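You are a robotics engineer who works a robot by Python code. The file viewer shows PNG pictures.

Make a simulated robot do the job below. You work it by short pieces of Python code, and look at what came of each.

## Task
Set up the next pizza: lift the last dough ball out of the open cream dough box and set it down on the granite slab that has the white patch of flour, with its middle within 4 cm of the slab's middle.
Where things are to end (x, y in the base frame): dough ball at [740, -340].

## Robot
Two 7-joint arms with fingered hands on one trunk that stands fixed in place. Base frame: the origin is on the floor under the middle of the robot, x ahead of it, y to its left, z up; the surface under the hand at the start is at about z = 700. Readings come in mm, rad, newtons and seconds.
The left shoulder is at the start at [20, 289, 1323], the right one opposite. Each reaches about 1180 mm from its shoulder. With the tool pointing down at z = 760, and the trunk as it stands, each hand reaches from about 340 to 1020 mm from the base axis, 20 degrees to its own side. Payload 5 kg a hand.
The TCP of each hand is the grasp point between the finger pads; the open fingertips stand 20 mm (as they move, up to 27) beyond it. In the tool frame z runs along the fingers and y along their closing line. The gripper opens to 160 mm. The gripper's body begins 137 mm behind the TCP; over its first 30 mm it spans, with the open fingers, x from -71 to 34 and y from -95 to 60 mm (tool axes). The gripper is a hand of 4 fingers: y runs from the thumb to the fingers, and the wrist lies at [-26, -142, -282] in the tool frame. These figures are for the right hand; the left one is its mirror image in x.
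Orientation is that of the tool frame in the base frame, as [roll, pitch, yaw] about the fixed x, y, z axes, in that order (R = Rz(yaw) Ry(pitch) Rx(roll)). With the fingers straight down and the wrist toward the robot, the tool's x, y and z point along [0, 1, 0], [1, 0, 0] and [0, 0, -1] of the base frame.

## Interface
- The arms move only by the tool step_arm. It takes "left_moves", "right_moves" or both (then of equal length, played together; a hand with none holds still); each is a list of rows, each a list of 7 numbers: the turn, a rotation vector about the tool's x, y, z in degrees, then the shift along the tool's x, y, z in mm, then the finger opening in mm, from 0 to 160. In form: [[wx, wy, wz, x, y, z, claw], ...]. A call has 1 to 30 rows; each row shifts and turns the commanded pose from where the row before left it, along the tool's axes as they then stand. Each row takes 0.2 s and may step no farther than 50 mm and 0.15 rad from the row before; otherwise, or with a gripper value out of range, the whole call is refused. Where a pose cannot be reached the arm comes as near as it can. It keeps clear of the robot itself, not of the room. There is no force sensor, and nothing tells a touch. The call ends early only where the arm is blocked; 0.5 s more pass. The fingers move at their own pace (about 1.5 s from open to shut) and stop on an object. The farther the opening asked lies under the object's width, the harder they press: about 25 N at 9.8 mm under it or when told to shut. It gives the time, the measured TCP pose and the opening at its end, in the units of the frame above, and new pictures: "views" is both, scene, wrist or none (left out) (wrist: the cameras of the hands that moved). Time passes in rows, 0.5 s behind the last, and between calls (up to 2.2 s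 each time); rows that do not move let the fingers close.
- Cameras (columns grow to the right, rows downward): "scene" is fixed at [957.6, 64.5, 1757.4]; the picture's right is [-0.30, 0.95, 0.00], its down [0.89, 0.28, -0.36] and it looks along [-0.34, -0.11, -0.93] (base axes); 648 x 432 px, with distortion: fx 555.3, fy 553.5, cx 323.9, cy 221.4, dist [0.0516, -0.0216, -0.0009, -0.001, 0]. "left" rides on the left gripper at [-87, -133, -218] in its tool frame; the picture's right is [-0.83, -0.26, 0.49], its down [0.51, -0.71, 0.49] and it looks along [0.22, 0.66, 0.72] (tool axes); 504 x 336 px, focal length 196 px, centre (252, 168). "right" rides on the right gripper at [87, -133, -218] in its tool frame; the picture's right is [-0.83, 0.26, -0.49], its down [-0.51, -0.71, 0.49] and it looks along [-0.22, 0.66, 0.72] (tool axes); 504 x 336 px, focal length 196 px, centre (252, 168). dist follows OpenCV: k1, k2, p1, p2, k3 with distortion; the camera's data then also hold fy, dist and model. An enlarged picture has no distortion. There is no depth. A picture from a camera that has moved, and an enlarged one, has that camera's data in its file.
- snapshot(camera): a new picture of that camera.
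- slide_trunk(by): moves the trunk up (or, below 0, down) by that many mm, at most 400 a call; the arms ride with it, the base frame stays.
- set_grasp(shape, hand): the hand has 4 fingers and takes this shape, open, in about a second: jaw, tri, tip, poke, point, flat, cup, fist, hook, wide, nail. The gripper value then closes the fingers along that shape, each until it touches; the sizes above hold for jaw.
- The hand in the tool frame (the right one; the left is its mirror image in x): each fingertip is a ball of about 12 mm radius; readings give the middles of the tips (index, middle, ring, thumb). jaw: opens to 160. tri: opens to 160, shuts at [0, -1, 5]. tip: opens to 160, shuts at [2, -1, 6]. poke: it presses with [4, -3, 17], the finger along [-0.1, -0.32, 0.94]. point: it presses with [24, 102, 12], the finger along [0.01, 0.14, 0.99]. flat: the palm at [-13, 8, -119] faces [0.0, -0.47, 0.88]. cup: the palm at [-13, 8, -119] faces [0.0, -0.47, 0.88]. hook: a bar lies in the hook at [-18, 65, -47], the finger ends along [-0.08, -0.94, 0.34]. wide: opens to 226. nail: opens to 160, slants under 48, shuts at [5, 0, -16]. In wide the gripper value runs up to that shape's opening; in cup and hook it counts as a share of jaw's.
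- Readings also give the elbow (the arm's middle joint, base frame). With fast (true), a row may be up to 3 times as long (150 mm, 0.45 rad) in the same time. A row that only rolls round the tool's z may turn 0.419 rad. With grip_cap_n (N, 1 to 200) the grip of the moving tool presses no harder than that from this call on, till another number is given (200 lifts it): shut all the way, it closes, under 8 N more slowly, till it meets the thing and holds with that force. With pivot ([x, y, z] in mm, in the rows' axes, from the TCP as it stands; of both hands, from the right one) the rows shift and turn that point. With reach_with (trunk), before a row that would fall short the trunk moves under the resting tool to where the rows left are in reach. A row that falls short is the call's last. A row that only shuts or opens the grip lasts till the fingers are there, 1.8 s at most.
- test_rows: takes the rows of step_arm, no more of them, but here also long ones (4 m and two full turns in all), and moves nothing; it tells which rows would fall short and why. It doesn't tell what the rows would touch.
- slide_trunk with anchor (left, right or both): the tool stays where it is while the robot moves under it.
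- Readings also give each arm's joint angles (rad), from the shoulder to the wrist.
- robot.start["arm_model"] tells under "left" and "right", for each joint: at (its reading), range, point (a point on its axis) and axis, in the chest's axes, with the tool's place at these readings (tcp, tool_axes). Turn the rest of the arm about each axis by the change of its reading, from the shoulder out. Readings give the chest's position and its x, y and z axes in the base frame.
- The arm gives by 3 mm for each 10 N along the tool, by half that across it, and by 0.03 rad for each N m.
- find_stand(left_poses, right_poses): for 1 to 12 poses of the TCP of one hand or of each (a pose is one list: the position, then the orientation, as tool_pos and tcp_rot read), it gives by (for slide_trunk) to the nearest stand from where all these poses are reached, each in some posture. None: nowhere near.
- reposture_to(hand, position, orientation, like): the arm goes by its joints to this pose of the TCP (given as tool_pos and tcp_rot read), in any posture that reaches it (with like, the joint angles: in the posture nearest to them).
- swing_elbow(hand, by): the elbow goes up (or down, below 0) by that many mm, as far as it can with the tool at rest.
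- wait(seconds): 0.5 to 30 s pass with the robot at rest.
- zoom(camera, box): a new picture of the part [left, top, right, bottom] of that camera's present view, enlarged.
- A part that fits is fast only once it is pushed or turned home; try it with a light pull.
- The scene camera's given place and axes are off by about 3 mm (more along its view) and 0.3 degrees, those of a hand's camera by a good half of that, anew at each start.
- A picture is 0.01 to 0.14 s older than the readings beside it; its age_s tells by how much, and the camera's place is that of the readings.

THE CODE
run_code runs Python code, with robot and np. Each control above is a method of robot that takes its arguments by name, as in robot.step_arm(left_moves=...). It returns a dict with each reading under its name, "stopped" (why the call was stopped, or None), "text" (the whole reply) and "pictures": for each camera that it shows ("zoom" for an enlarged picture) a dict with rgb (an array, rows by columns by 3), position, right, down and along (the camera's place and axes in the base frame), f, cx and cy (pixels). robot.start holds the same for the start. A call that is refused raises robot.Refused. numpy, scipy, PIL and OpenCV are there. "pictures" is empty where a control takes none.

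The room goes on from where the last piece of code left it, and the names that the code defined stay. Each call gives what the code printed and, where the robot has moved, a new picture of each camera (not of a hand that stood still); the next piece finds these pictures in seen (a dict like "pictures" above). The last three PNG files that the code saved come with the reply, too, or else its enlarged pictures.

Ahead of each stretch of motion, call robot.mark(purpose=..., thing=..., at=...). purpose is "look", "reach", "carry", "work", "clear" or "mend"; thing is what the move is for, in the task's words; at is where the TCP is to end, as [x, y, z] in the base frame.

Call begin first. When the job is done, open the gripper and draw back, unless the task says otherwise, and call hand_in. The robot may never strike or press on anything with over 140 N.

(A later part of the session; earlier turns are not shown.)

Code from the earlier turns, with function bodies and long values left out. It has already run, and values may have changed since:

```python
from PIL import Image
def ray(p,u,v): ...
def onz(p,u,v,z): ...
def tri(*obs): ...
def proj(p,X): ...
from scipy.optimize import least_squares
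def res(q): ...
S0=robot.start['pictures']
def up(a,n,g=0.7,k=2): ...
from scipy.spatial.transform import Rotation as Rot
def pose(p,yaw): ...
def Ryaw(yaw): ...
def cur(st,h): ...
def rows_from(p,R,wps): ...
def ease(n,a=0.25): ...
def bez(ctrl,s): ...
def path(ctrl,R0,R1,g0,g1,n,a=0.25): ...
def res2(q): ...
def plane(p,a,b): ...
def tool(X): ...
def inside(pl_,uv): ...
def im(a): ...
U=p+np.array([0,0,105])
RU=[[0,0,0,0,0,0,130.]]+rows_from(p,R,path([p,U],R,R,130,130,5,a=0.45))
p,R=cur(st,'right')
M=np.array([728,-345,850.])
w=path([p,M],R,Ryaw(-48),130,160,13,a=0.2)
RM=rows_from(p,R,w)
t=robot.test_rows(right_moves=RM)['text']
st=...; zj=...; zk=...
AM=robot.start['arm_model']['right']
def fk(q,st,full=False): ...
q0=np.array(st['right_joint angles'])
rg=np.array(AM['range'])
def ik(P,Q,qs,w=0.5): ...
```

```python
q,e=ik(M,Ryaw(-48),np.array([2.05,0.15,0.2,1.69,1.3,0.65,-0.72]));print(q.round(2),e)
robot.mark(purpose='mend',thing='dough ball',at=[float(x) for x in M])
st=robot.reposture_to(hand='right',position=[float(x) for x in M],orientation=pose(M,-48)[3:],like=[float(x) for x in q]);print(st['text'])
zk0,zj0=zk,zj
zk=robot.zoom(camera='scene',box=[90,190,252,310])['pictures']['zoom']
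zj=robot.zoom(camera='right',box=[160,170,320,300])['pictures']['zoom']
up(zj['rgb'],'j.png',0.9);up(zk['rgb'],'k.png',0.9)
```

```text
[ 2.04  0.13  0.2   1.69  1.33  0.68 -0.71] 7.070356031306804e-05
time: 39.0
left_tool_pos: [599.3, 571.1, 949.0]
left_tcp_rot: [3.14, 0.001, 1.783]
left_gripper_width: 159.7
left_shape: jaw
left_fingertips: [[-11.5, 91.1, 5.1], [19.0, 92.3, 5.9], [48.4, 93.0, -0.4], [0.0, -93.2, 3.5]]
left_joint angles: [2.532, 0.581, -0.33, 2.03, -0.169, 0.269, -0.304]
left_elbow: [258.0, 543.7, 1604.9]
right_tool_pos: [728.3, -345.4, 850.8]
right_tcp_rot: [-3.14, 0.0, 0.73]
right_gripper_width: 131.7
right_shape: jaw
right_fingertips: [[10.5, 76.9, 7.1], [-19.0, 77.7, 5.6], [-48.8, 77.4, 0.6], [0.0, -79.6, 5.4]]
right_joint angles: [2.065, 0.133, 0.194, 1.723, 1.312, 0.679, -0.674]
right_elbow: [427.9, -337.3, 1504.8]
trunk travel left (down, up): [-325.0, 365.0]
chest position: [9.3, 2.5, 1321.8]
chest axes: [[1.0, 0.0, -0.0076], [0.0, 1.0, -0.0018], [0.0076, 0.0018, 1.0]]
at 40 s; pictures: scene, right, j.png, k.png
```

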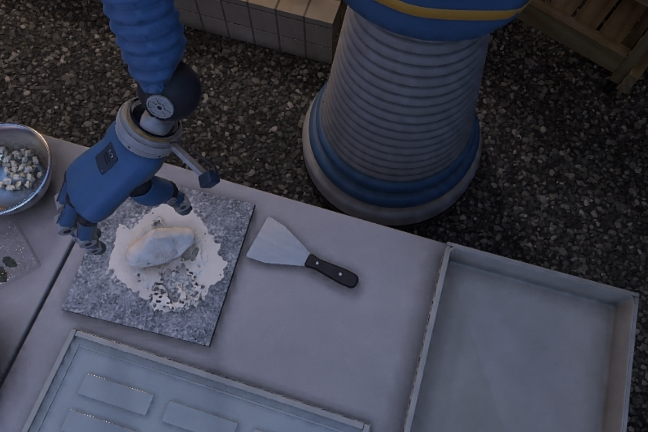

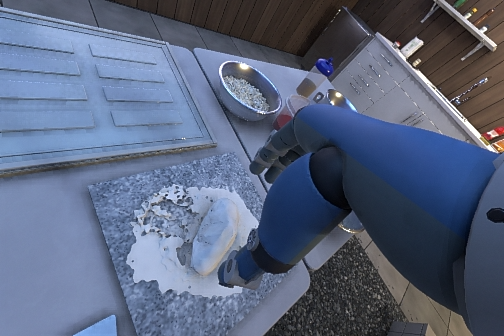

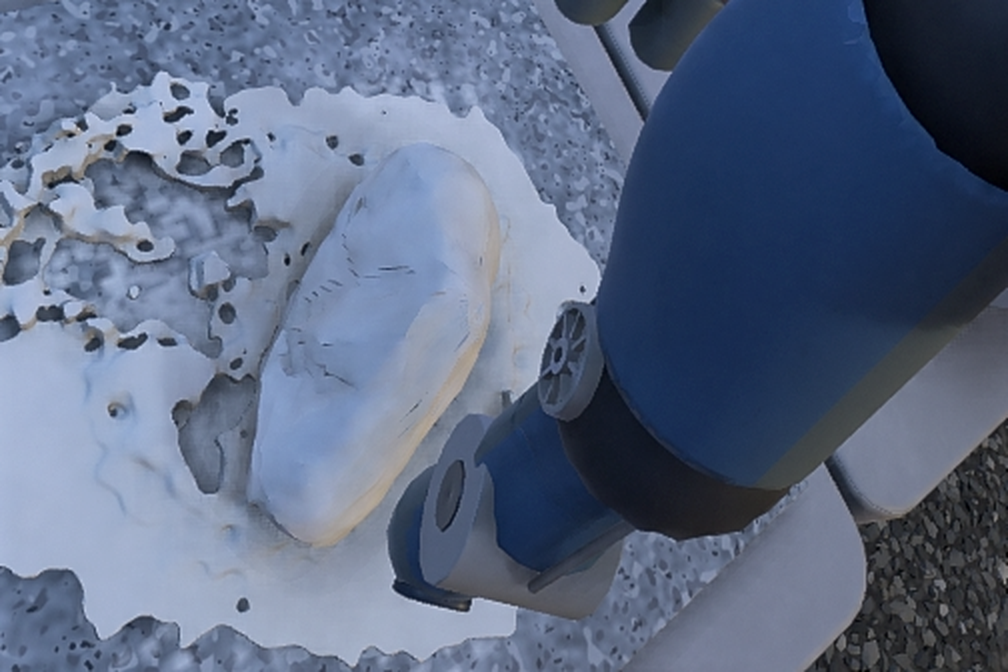

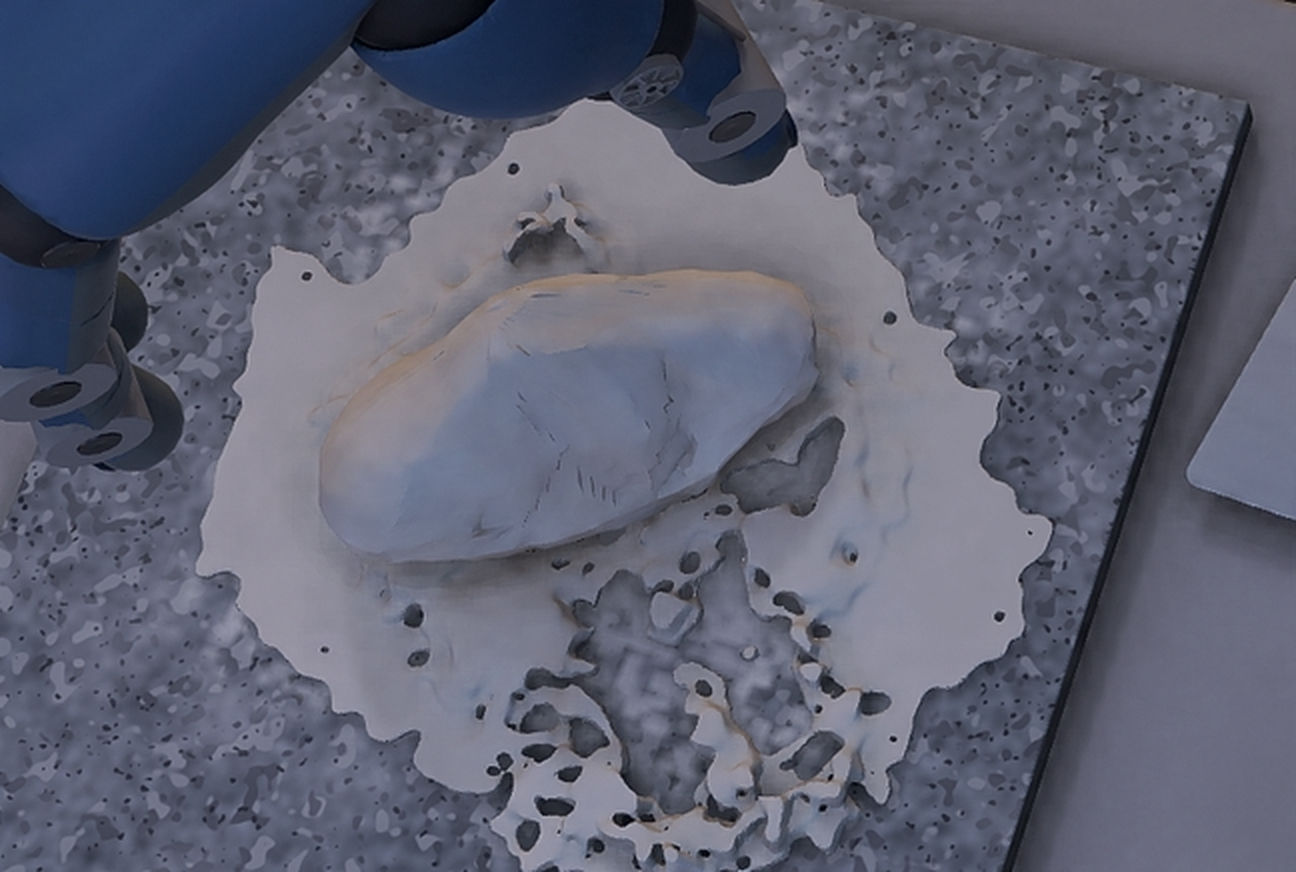

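```python
ok_=[(320,475),(330,430),(365,388),(440,340),(490,298),(540,279),(620,275),(700,269),(770,277),(805,295),(817,345),(810,388),(760,428),(715,480),(640,518),(560,542),(470,558),(390,561),(345,545),(325,515)]
oj_=[(420,143),(460,157),(487,190),(500,235),(492,300),(478,355),(440,415),(395,480),(355,525),(320,546),(290,535),(255,490),(257,430),(262,370),(285,310),(320,250),(350,195),(390,157)]
oj0=[(180,365),(195,315),(235,282),(290,283),(350,310),(430,342),(520,375),(215,418),(280,445),(370,482)]
def fit(views,q0):
    def rs(q):
        c=q[:3];S=q[3:6];Rm=Rot.from_euler('z',q[6]).as_matrix();r=[]
        for p_,o in views:
            for u,v in o:
                a,d=ray(p_,u/2,v/2);a=Rm.T@(a-c)/S;d=Rm.T@d/S;d/=np.linalg.norm(d)
                r.append((np.linalg.norm(a-(a@d)*d)-1)*40)
        return r
    s=least_squares(rs,q0);print(s.x[:6].round(1),np.degrees(s.x[6]).round(1),'rms',np.sqrt(np.mean(s.fun**2)).round(1));return s.x
fq=fit(((zk,ok_),(zj,oj_),(zj0,oj0)),[735,-345,730,70,35,25,-0.9])
for nm,obs in [('crease',((zk,530/2,415/2),(zj,395/2,270/2))),('ridge',((zk,490/2,345/2),(zj,445/2,295/2))),('crease2',((zk,598/2,485/2),(zj,322/2,290/2))),('c3',((zk,668/2,400/2),(zj,335/2,378/2))),('flourhole',((zk,890/2,318/2),(zj,243/2,605/2)))]:
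    print(nm,tri(*obs))
for z in (728,):
    pts=np.array([onz(zk,u/2,v/2,z) for u,v in ok_]);
    for yaw in (-48,-55,-60):
        t_=Ryaw(yaw).inv().apply(pts-fq[:3]);print(yaw,t_[:,:2].min(0).round(),t_[:,:2].max(0).round())
    print(Ryaw(-55).inv().apply(pts-fq[:3])[:,:2].round().tolist())
```

```text
[ 729.3 -338.   735.6   69.2   30.2   41.4] -48.0 rms 3.6
crease (array([ 739.7, -331.9,  771.8]), [1.1, 1.1])
ridge (array([ 725.8, -347.6,  770. ]), [3.6, 3.6])
crease2 (array([ 746.3, -317.8,  746.4]), [0.7, 0.7])
c3 (array([ 719.5, -309.2,  749.1]), [0.0, 0.0])
flourhole (array([ 675.3, -267.9,  730.2]), [0.2, 0.2])
-48 [-45. -69.] [31. 68.]
-55 [-45. -67.] [30. 68.]
-60 [-44. -67.] [31. 68.]
[[-7.0, 67.0], [-19.0, 63.0], [-28.0, 52.0], [-35.0, 30.0], [-43.0, 14.0], [-45.0, 0.0], [-39.0, -21.0], [-34.0, -42.0], [-26.0, -60.0], [-18.0, -67.0], [-3.0, -67.0], [8.0, -63.0], [15.0, -48.0], [26.0, -33.0], [30.0, -12.0], [30.0, 10.0], [28.0, 34.0], [22.0, 54.0], [14.0, 65.0], [4.0, 68.0]]
at 40 s; pictures: none, as the robot has not moved
```

```python
p,R=cur(st,'right')
D2=np.array([728.5,-337.5,741.])
w=path([p,[D2[0],D2[1],810],D2],R,Ryaw(-52),160,160,7,a=0.4)
RD=rows_from(p,R,w)
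t=robot.test_rows(right_moves=RD)['text'];print(t)
def look(box=[100,190,235,290],rb=[170,140,330,300]):
    global zk,zj
    zk=robot.zoom(camera='scene',box=box)['pictures']['zoom']
    zj=robot.zoom(camera='right',box=rb)['pictures']['zoom']
    up(zj['rgb'],'j.png',0.9);up(zk['rgb'],'k.png',0.9)
def brief(st): print({k:v for k,v in st.items() if k.startswith('right') or k in('time','stopped')})
if t.startswith('every row'):
    robot.mark(purpose='mend',thing='dough ball',at=[float(x) for x in D2])
    st=robot.step_arm(right_moves=RD+[[0,0,0,0,0,0,100.]],views='both');brief(st);look()
```

```text
every row is in reach
right fingertips at the last pose, as now bent (base frame): [[784.0, -392.0, 733.0], [761.0, -409.0, 734.0], [738.0, -429.0, 739.0], [679.0, -275.0, 735.0]]
{'stopped': None, 'time': 46.7, 'right_tool_pos': [727.8, -336.8, 741.1], 'right_tcp_rot': [3.137, 0.002, 0.671], 'right_gripper_width': 108.8, 'right_shape': 'jaw', 'right_fingertips': [[10.8, 66.3, 6.3], [-18.9, 66.6, 5.8], [-48.9, 62.3, 1.0], [-0.6, -68.0, 4.3]], 'right_joint angles': [1.834, 0.084, 0.199, 1.557, 1.272, 0.707, -0.548], 'right_elbow': [461.2, -317.3, 1404.2], "right joints allow a turn about the tool's z of": [1.571, -2.793]}
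at 48 s; pictures: scene, right, j.png, k.png
```

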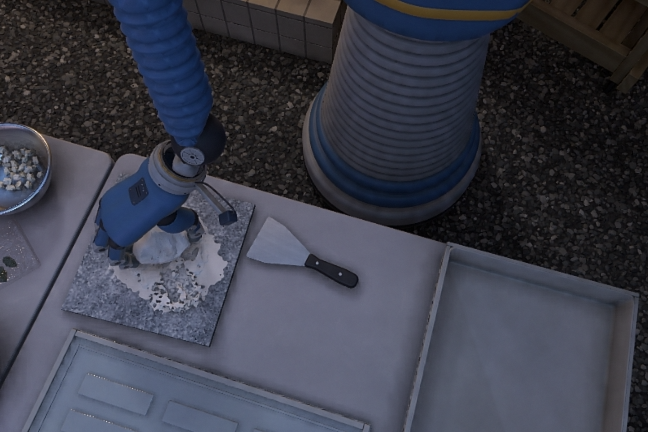

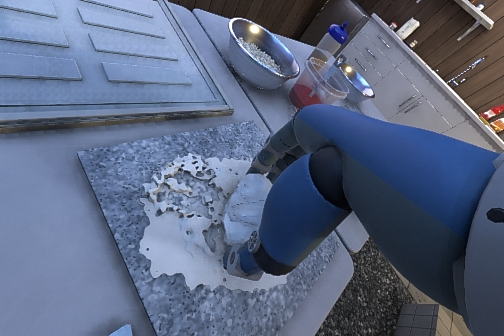

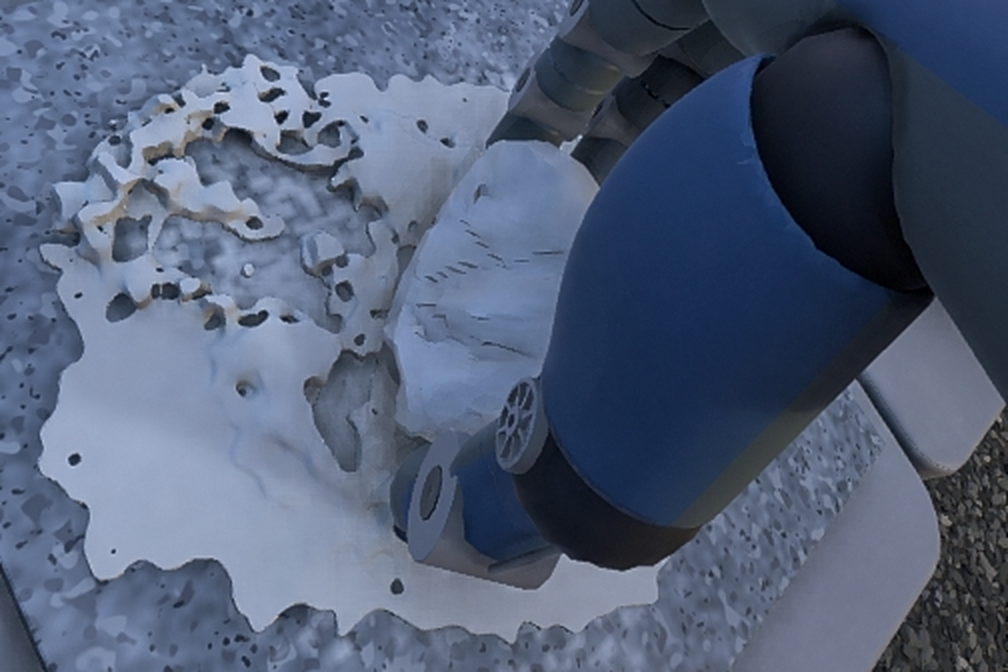

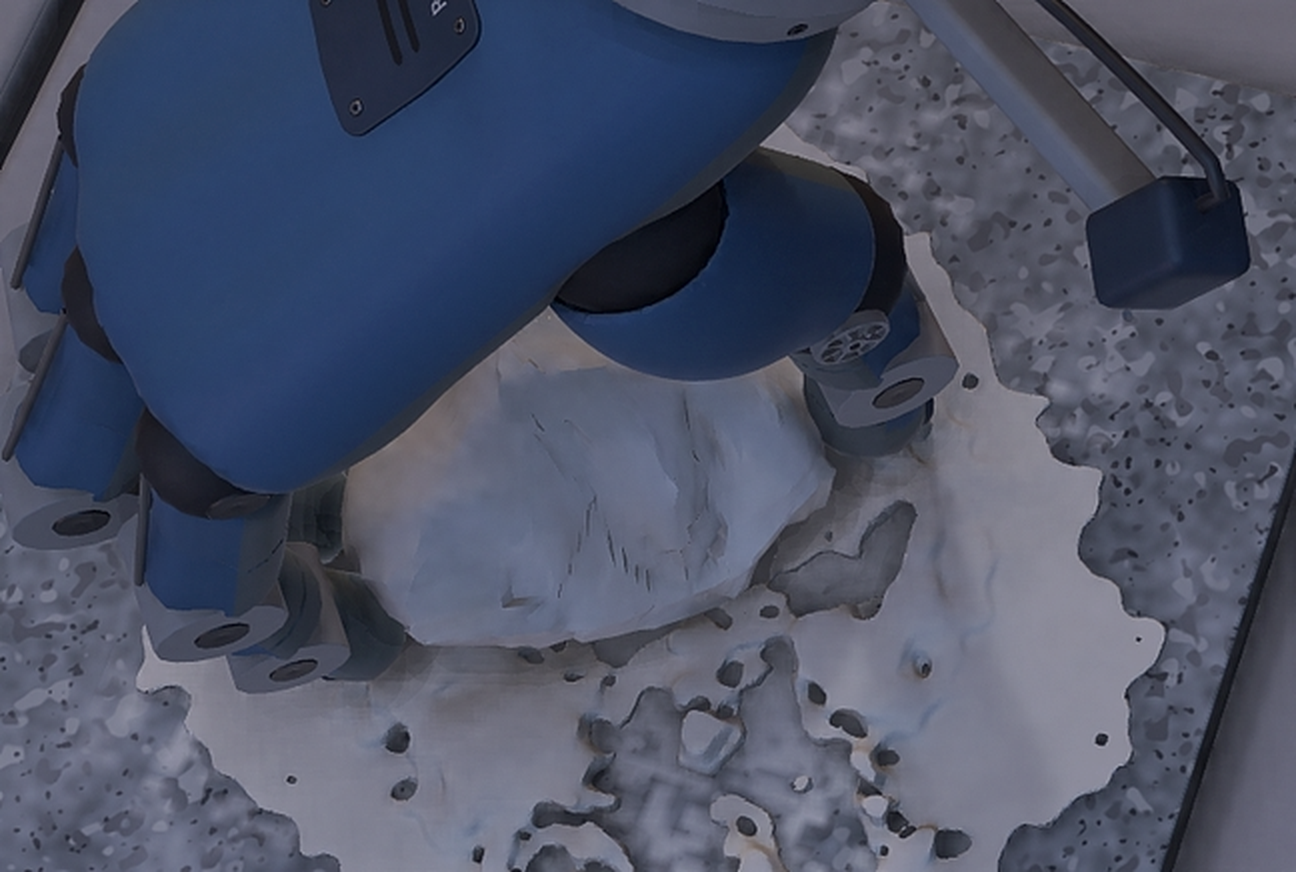

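```python
robot.mark(purpose='mend',thing='dough ball',at=[float(x) for x in D2])
st=robot.step_arm(right_moves=[[0,0,0,0,0,0,70.]],views='both');brief(st);look()
```

```text
{'stopped': None, 'time': 50.3, 'right_tool_pos': [727.7, -336.6, 740.9], 'right_tcp_rot': [3.137, 0.002, 0.671], 'right_gripper_width': 82.8, 'right_shape': 'jaw', 'right_fingertips': [[11.7, 52.0, 5.2], [-19.2, 56.4, 7.4], [-48.2, 49.9, 1.5], [0.5, -54.1, 4.6]], 'right_joint angles': [1.834, 0.084, 0.199, 1.557, 1.272, 0.707, -0.548], 'right_elbow': [461.2, -317.3, 1404.2], "right joints allow a turn about the tool's z of": [1.571, -2.793]}
at 52 s; pictures: scene, right, j.png, k.png
```

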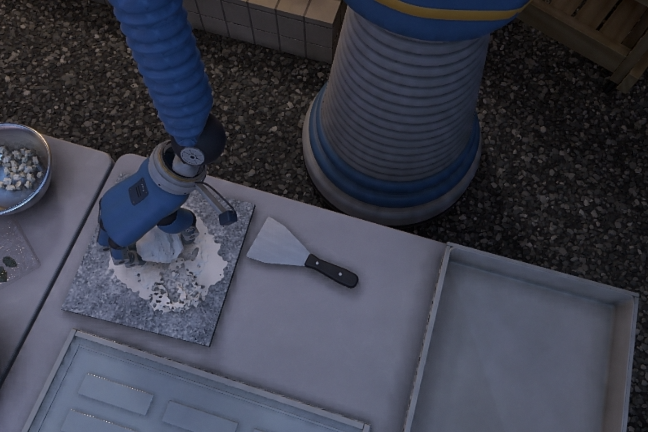

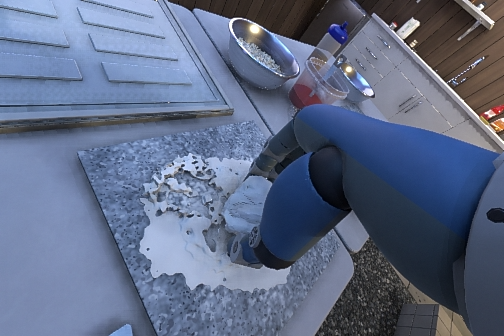

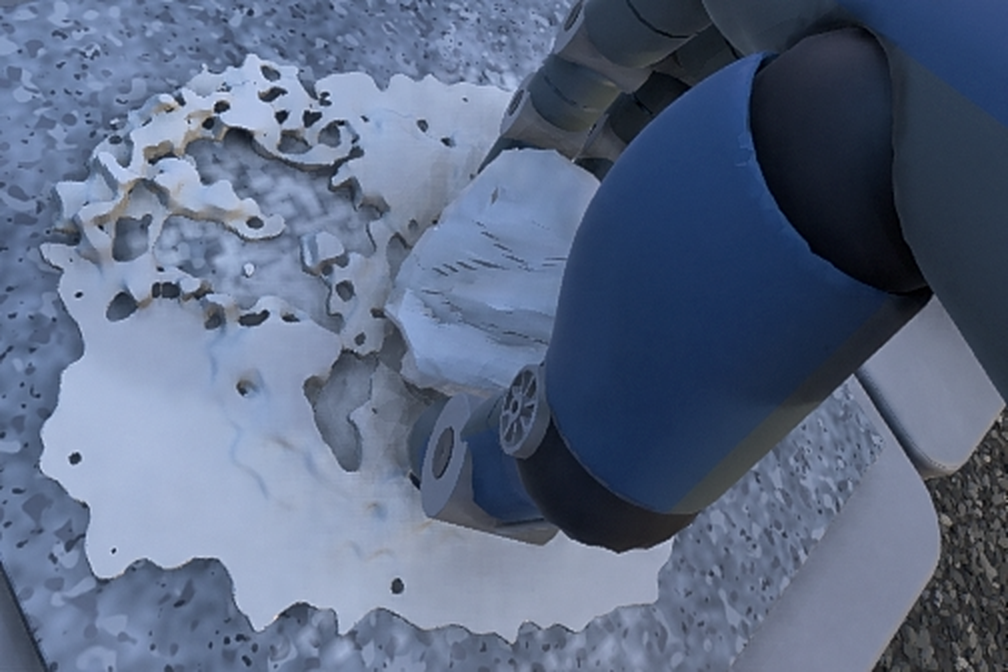

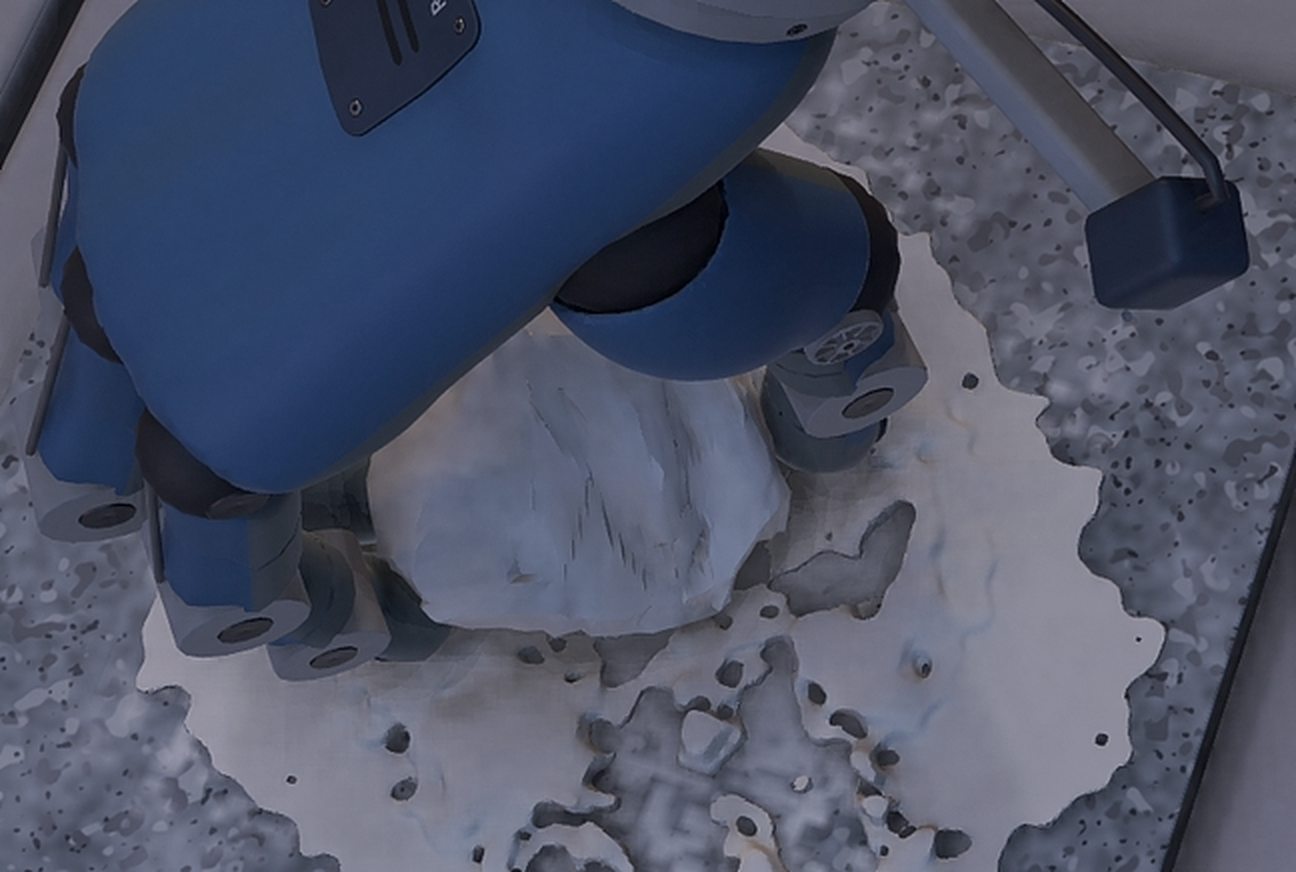

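```python
robot.mark(purpose='mend',thing='dough ball',at=[float(x) for x in D2])
st=robot.step_arm(right_moves=[[0,0,0,0,0,0,135.]],views='both');brief(st);look()
```

```text
{'stopped': None, 'time': 53.6, 'right_tool_pos': [727.7, -336.6, 741.2], 'right_tcp_rot': [3.137, 0.002, 0.671], 'right_gripper_width': 136.4, 'right_shape': 'jaw', 'right_fingertips': [[11.3, 79.4, 7.5], [-19.7, 80.6, 6.7], [-48.2, 79.3, 0.6], [0.1, -80.5, 4.8]], 'right_joint angles': [1.834, 0.082, 0.199, 1.557, 1.272, 0.707, -0.548], 'right_elbow': [461.2, -317.3, 1404.2], "right joints allow a turn about the tool's z of": [1.571, -2.793]}
at 55 s; pictures: scene, right, j.png, k.png
```

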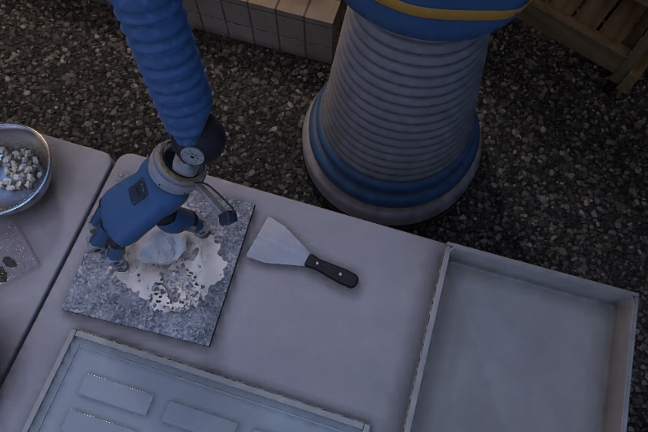

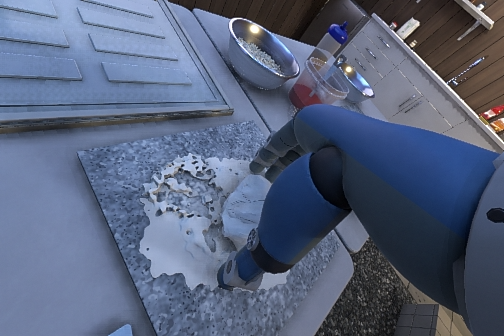

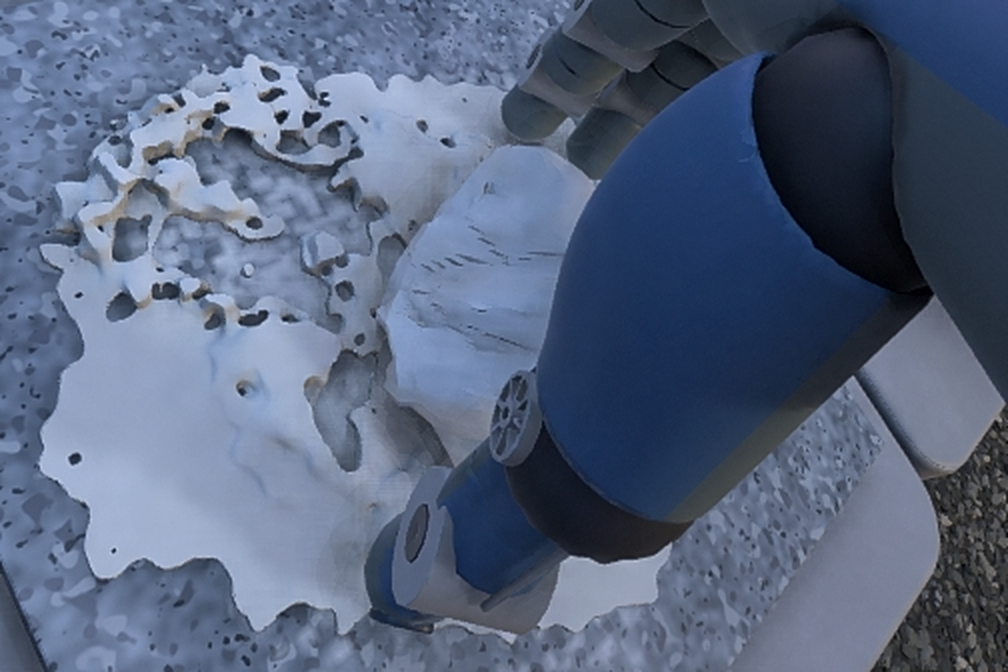

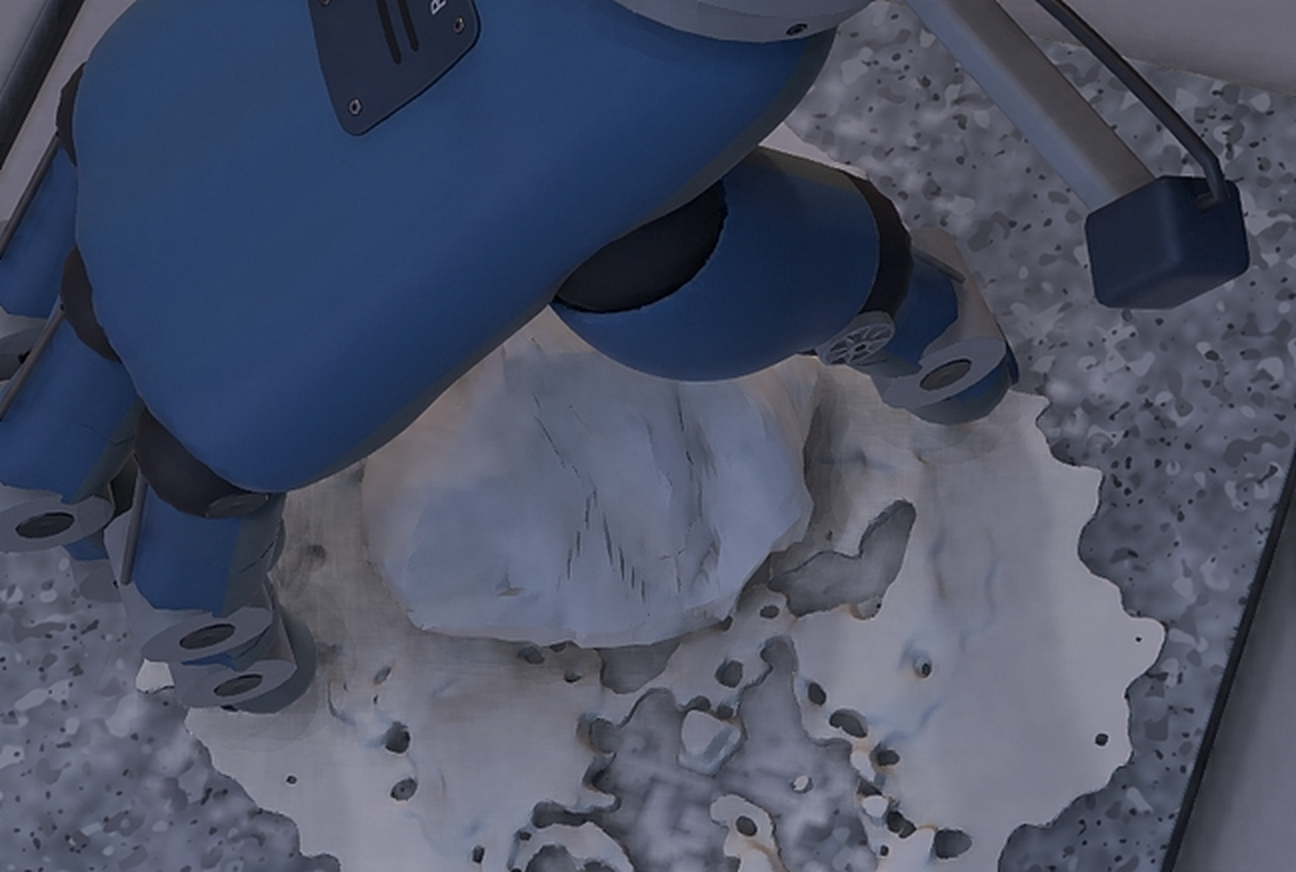

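```python
p,R=cur(st,'right')
F=np.array([660,-385,930.])
w=path([p,p+[0,0,110],p+[0,0,170],F],R,Ryaw(-45),135,160,9,a=0.35)
w=[(a,b,135. if i<3 else 160.) for i,(a,b,c) in enumerate(w)]
RF=rows_from(p,R,w)
t=robot.test_rows(right_moves=RF)['text'];print(t)
if t.startswith('every row'):
    robot.mark(purpose='clear',thing='dough ball',at=[float(x) for x in F])
    st=robot.step_arm(right_moves=RF,views='both');brief(st);look(box=[50,165,280,355],rb=[110,130,290,290])
```

```text
every row is in reach
right fingertips at the last pose, as now bent (base frame): [[724.0, -435.0, 922.0], [702.0, -457.0, 921.0], [683.0, -476.0, 928.0], [603.0, -328.0, 924.0]]
{'stopped': None, 'time': 61.2, 'right_tool_pos': [661.1, -385.8, 927.8], 'right_tcp_rot': [-3.14, -0.005, 0.784], 'right_gripper_width': 149.6, 'right_shape': 'jaw', 'right_fingertips': [[11.1, 90.7, 4.3], [-19.5, 91.9, 6.5], [-47.9, 92.6, -0.5], [0.4, -92.8, 3.6]], 'right_joint angles': [2.299, 0.241, 0.136, 2.0, 1.164, 0.674, -0.634], 'right_elbow': [368.2, -389.1, 1586.7], "right joints allow a turn about the tool's z of": [5.411, -4.189]}
at 63 s; pictures: scene, right, j.png, k.png
```

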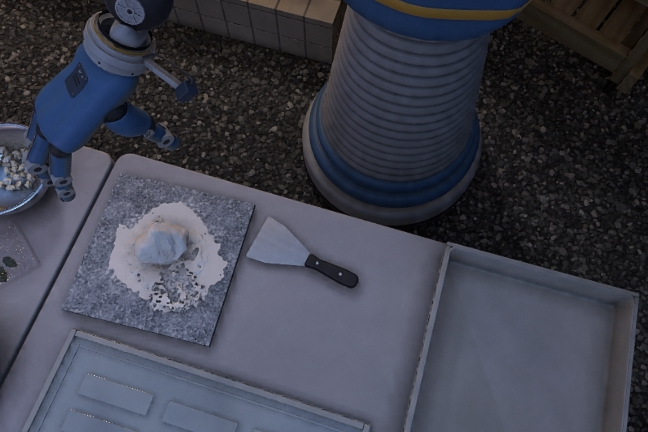

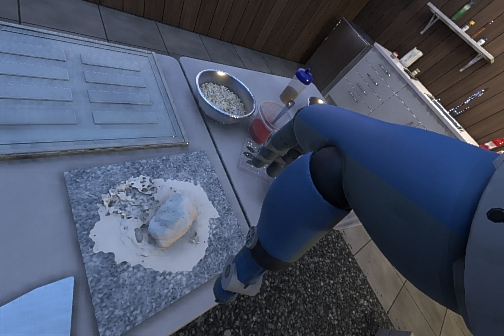

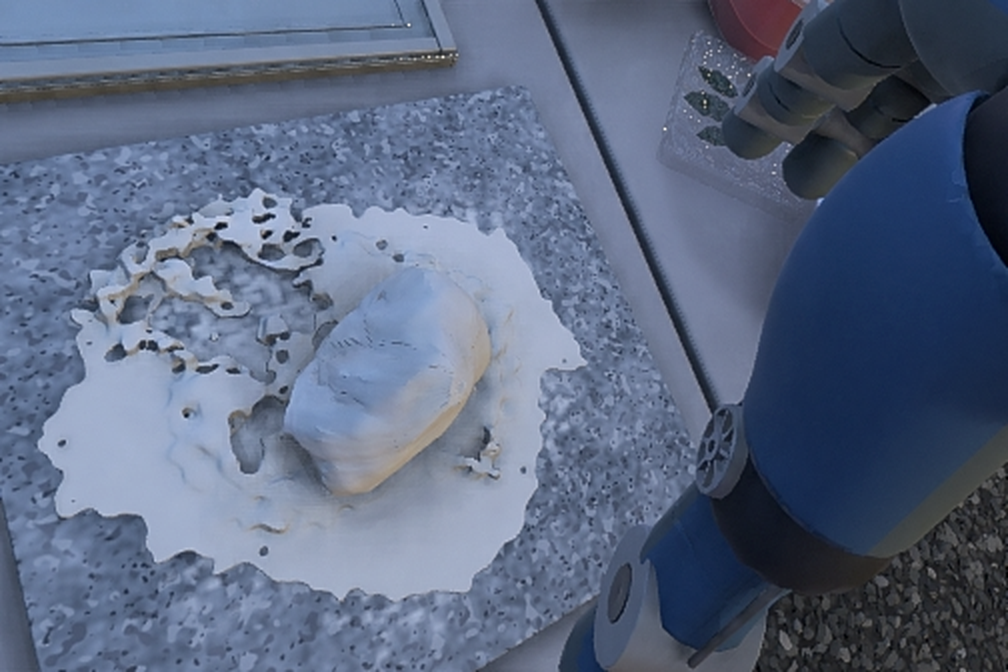

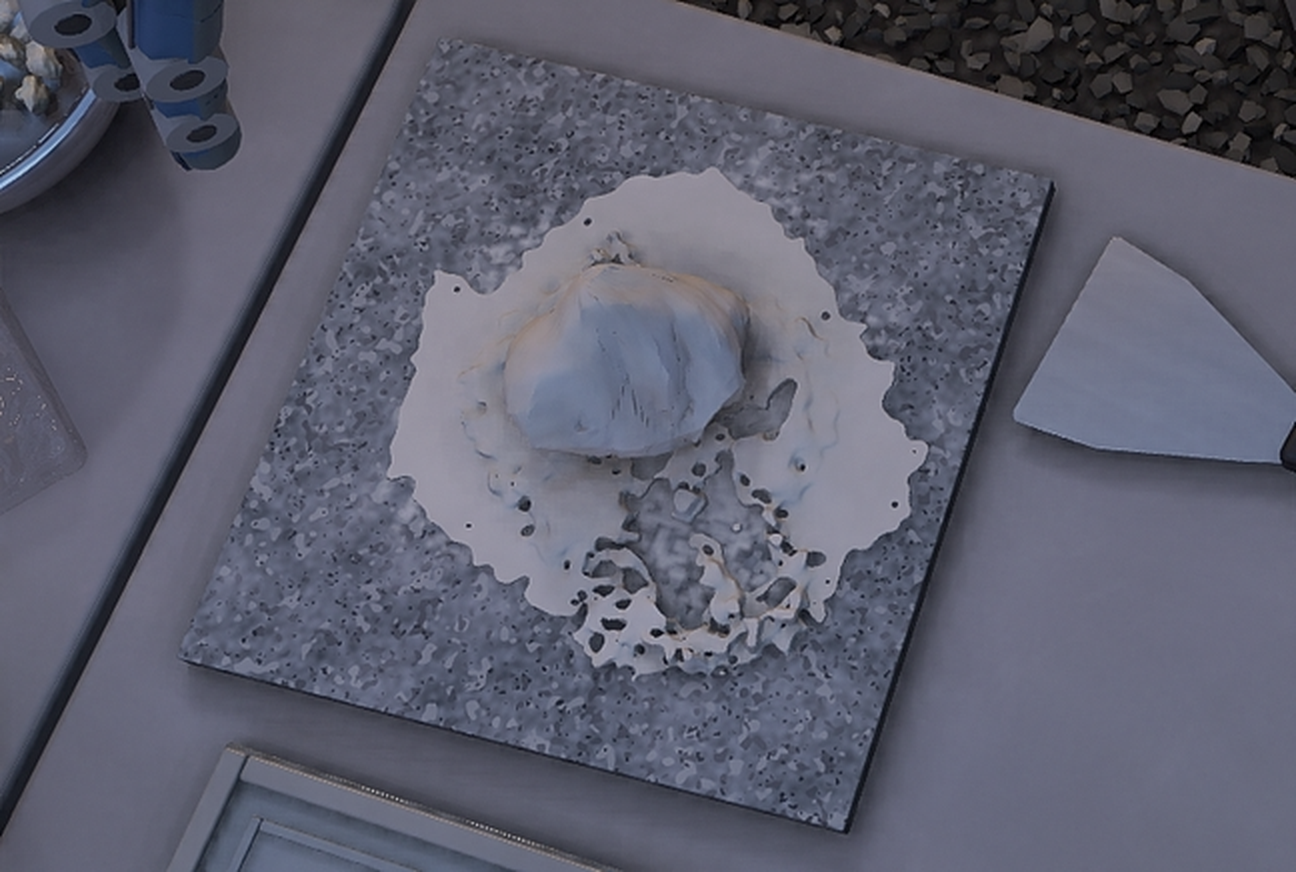

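```python
ok_=[(504,375),(512,340),(550,310),(580,275),(615,264),(670,270),(720,287),(748,310),(744,350),(742,390),(705,425),(675,450),(620,457),(570,454),(535,445),(512,415)]
oj_=[(410,266),(445,276),(478,305),(491,345),(478,385),(450,428),(410,460),(370,491),(335,494),(312,460),(285,425),(297,378),(325,335),(360,305),(385,280)]
fq=fit(((zk,ok_),(zj,oj_)),[730,-340,735,55,40,30,-0.9])
c=np.array([onz(zk,u/2,v/2,712) for u,v in [(443,38),(1052,180),(845,829),(180,657)]]);print('slab',c.mean(0).round(1))
print('off slab middle',np.linalg.norm(fq[:2]-c.mean(0)[:2]).round(1),'off target',np.linalg.norm(fq[:2]-[740,-340]).round(1))
sn=robot.snapshot(camera='scene')['pictures']['scene']['rgb']
Image.fromarray(np.vstack([S0['scene']['rgb'],sn])).save('cmp.png')
```

```text
[ 723.8 -333.3  745.5   51.6   36.4   53.1] -48.9 rms 1.8
slab [ 735.5 -337.3  712. ]
off slab middle 12.3 off target 17.5
at 66 s; pictures: cmp.png
```

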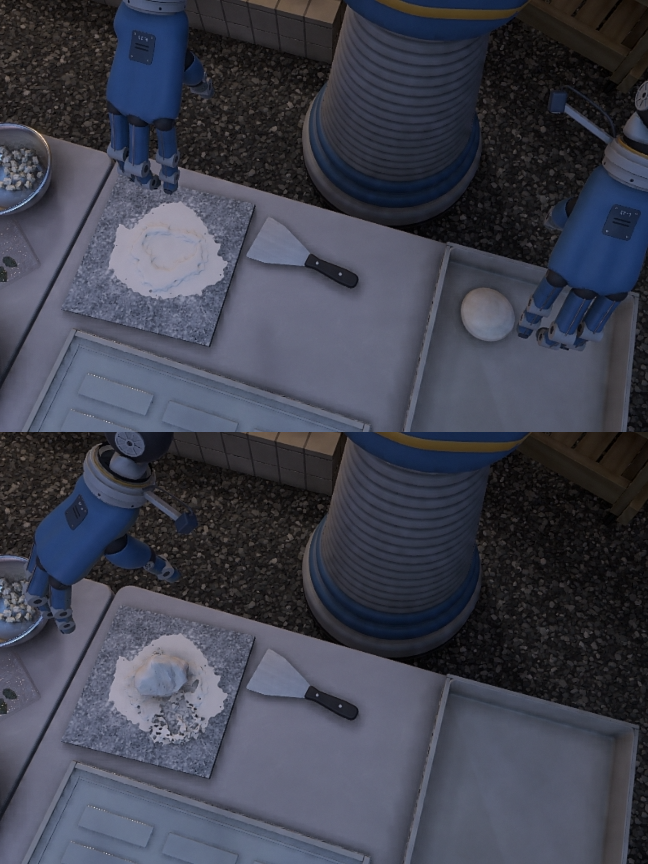

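Request:
hand_in()

```text
Handed in.
```

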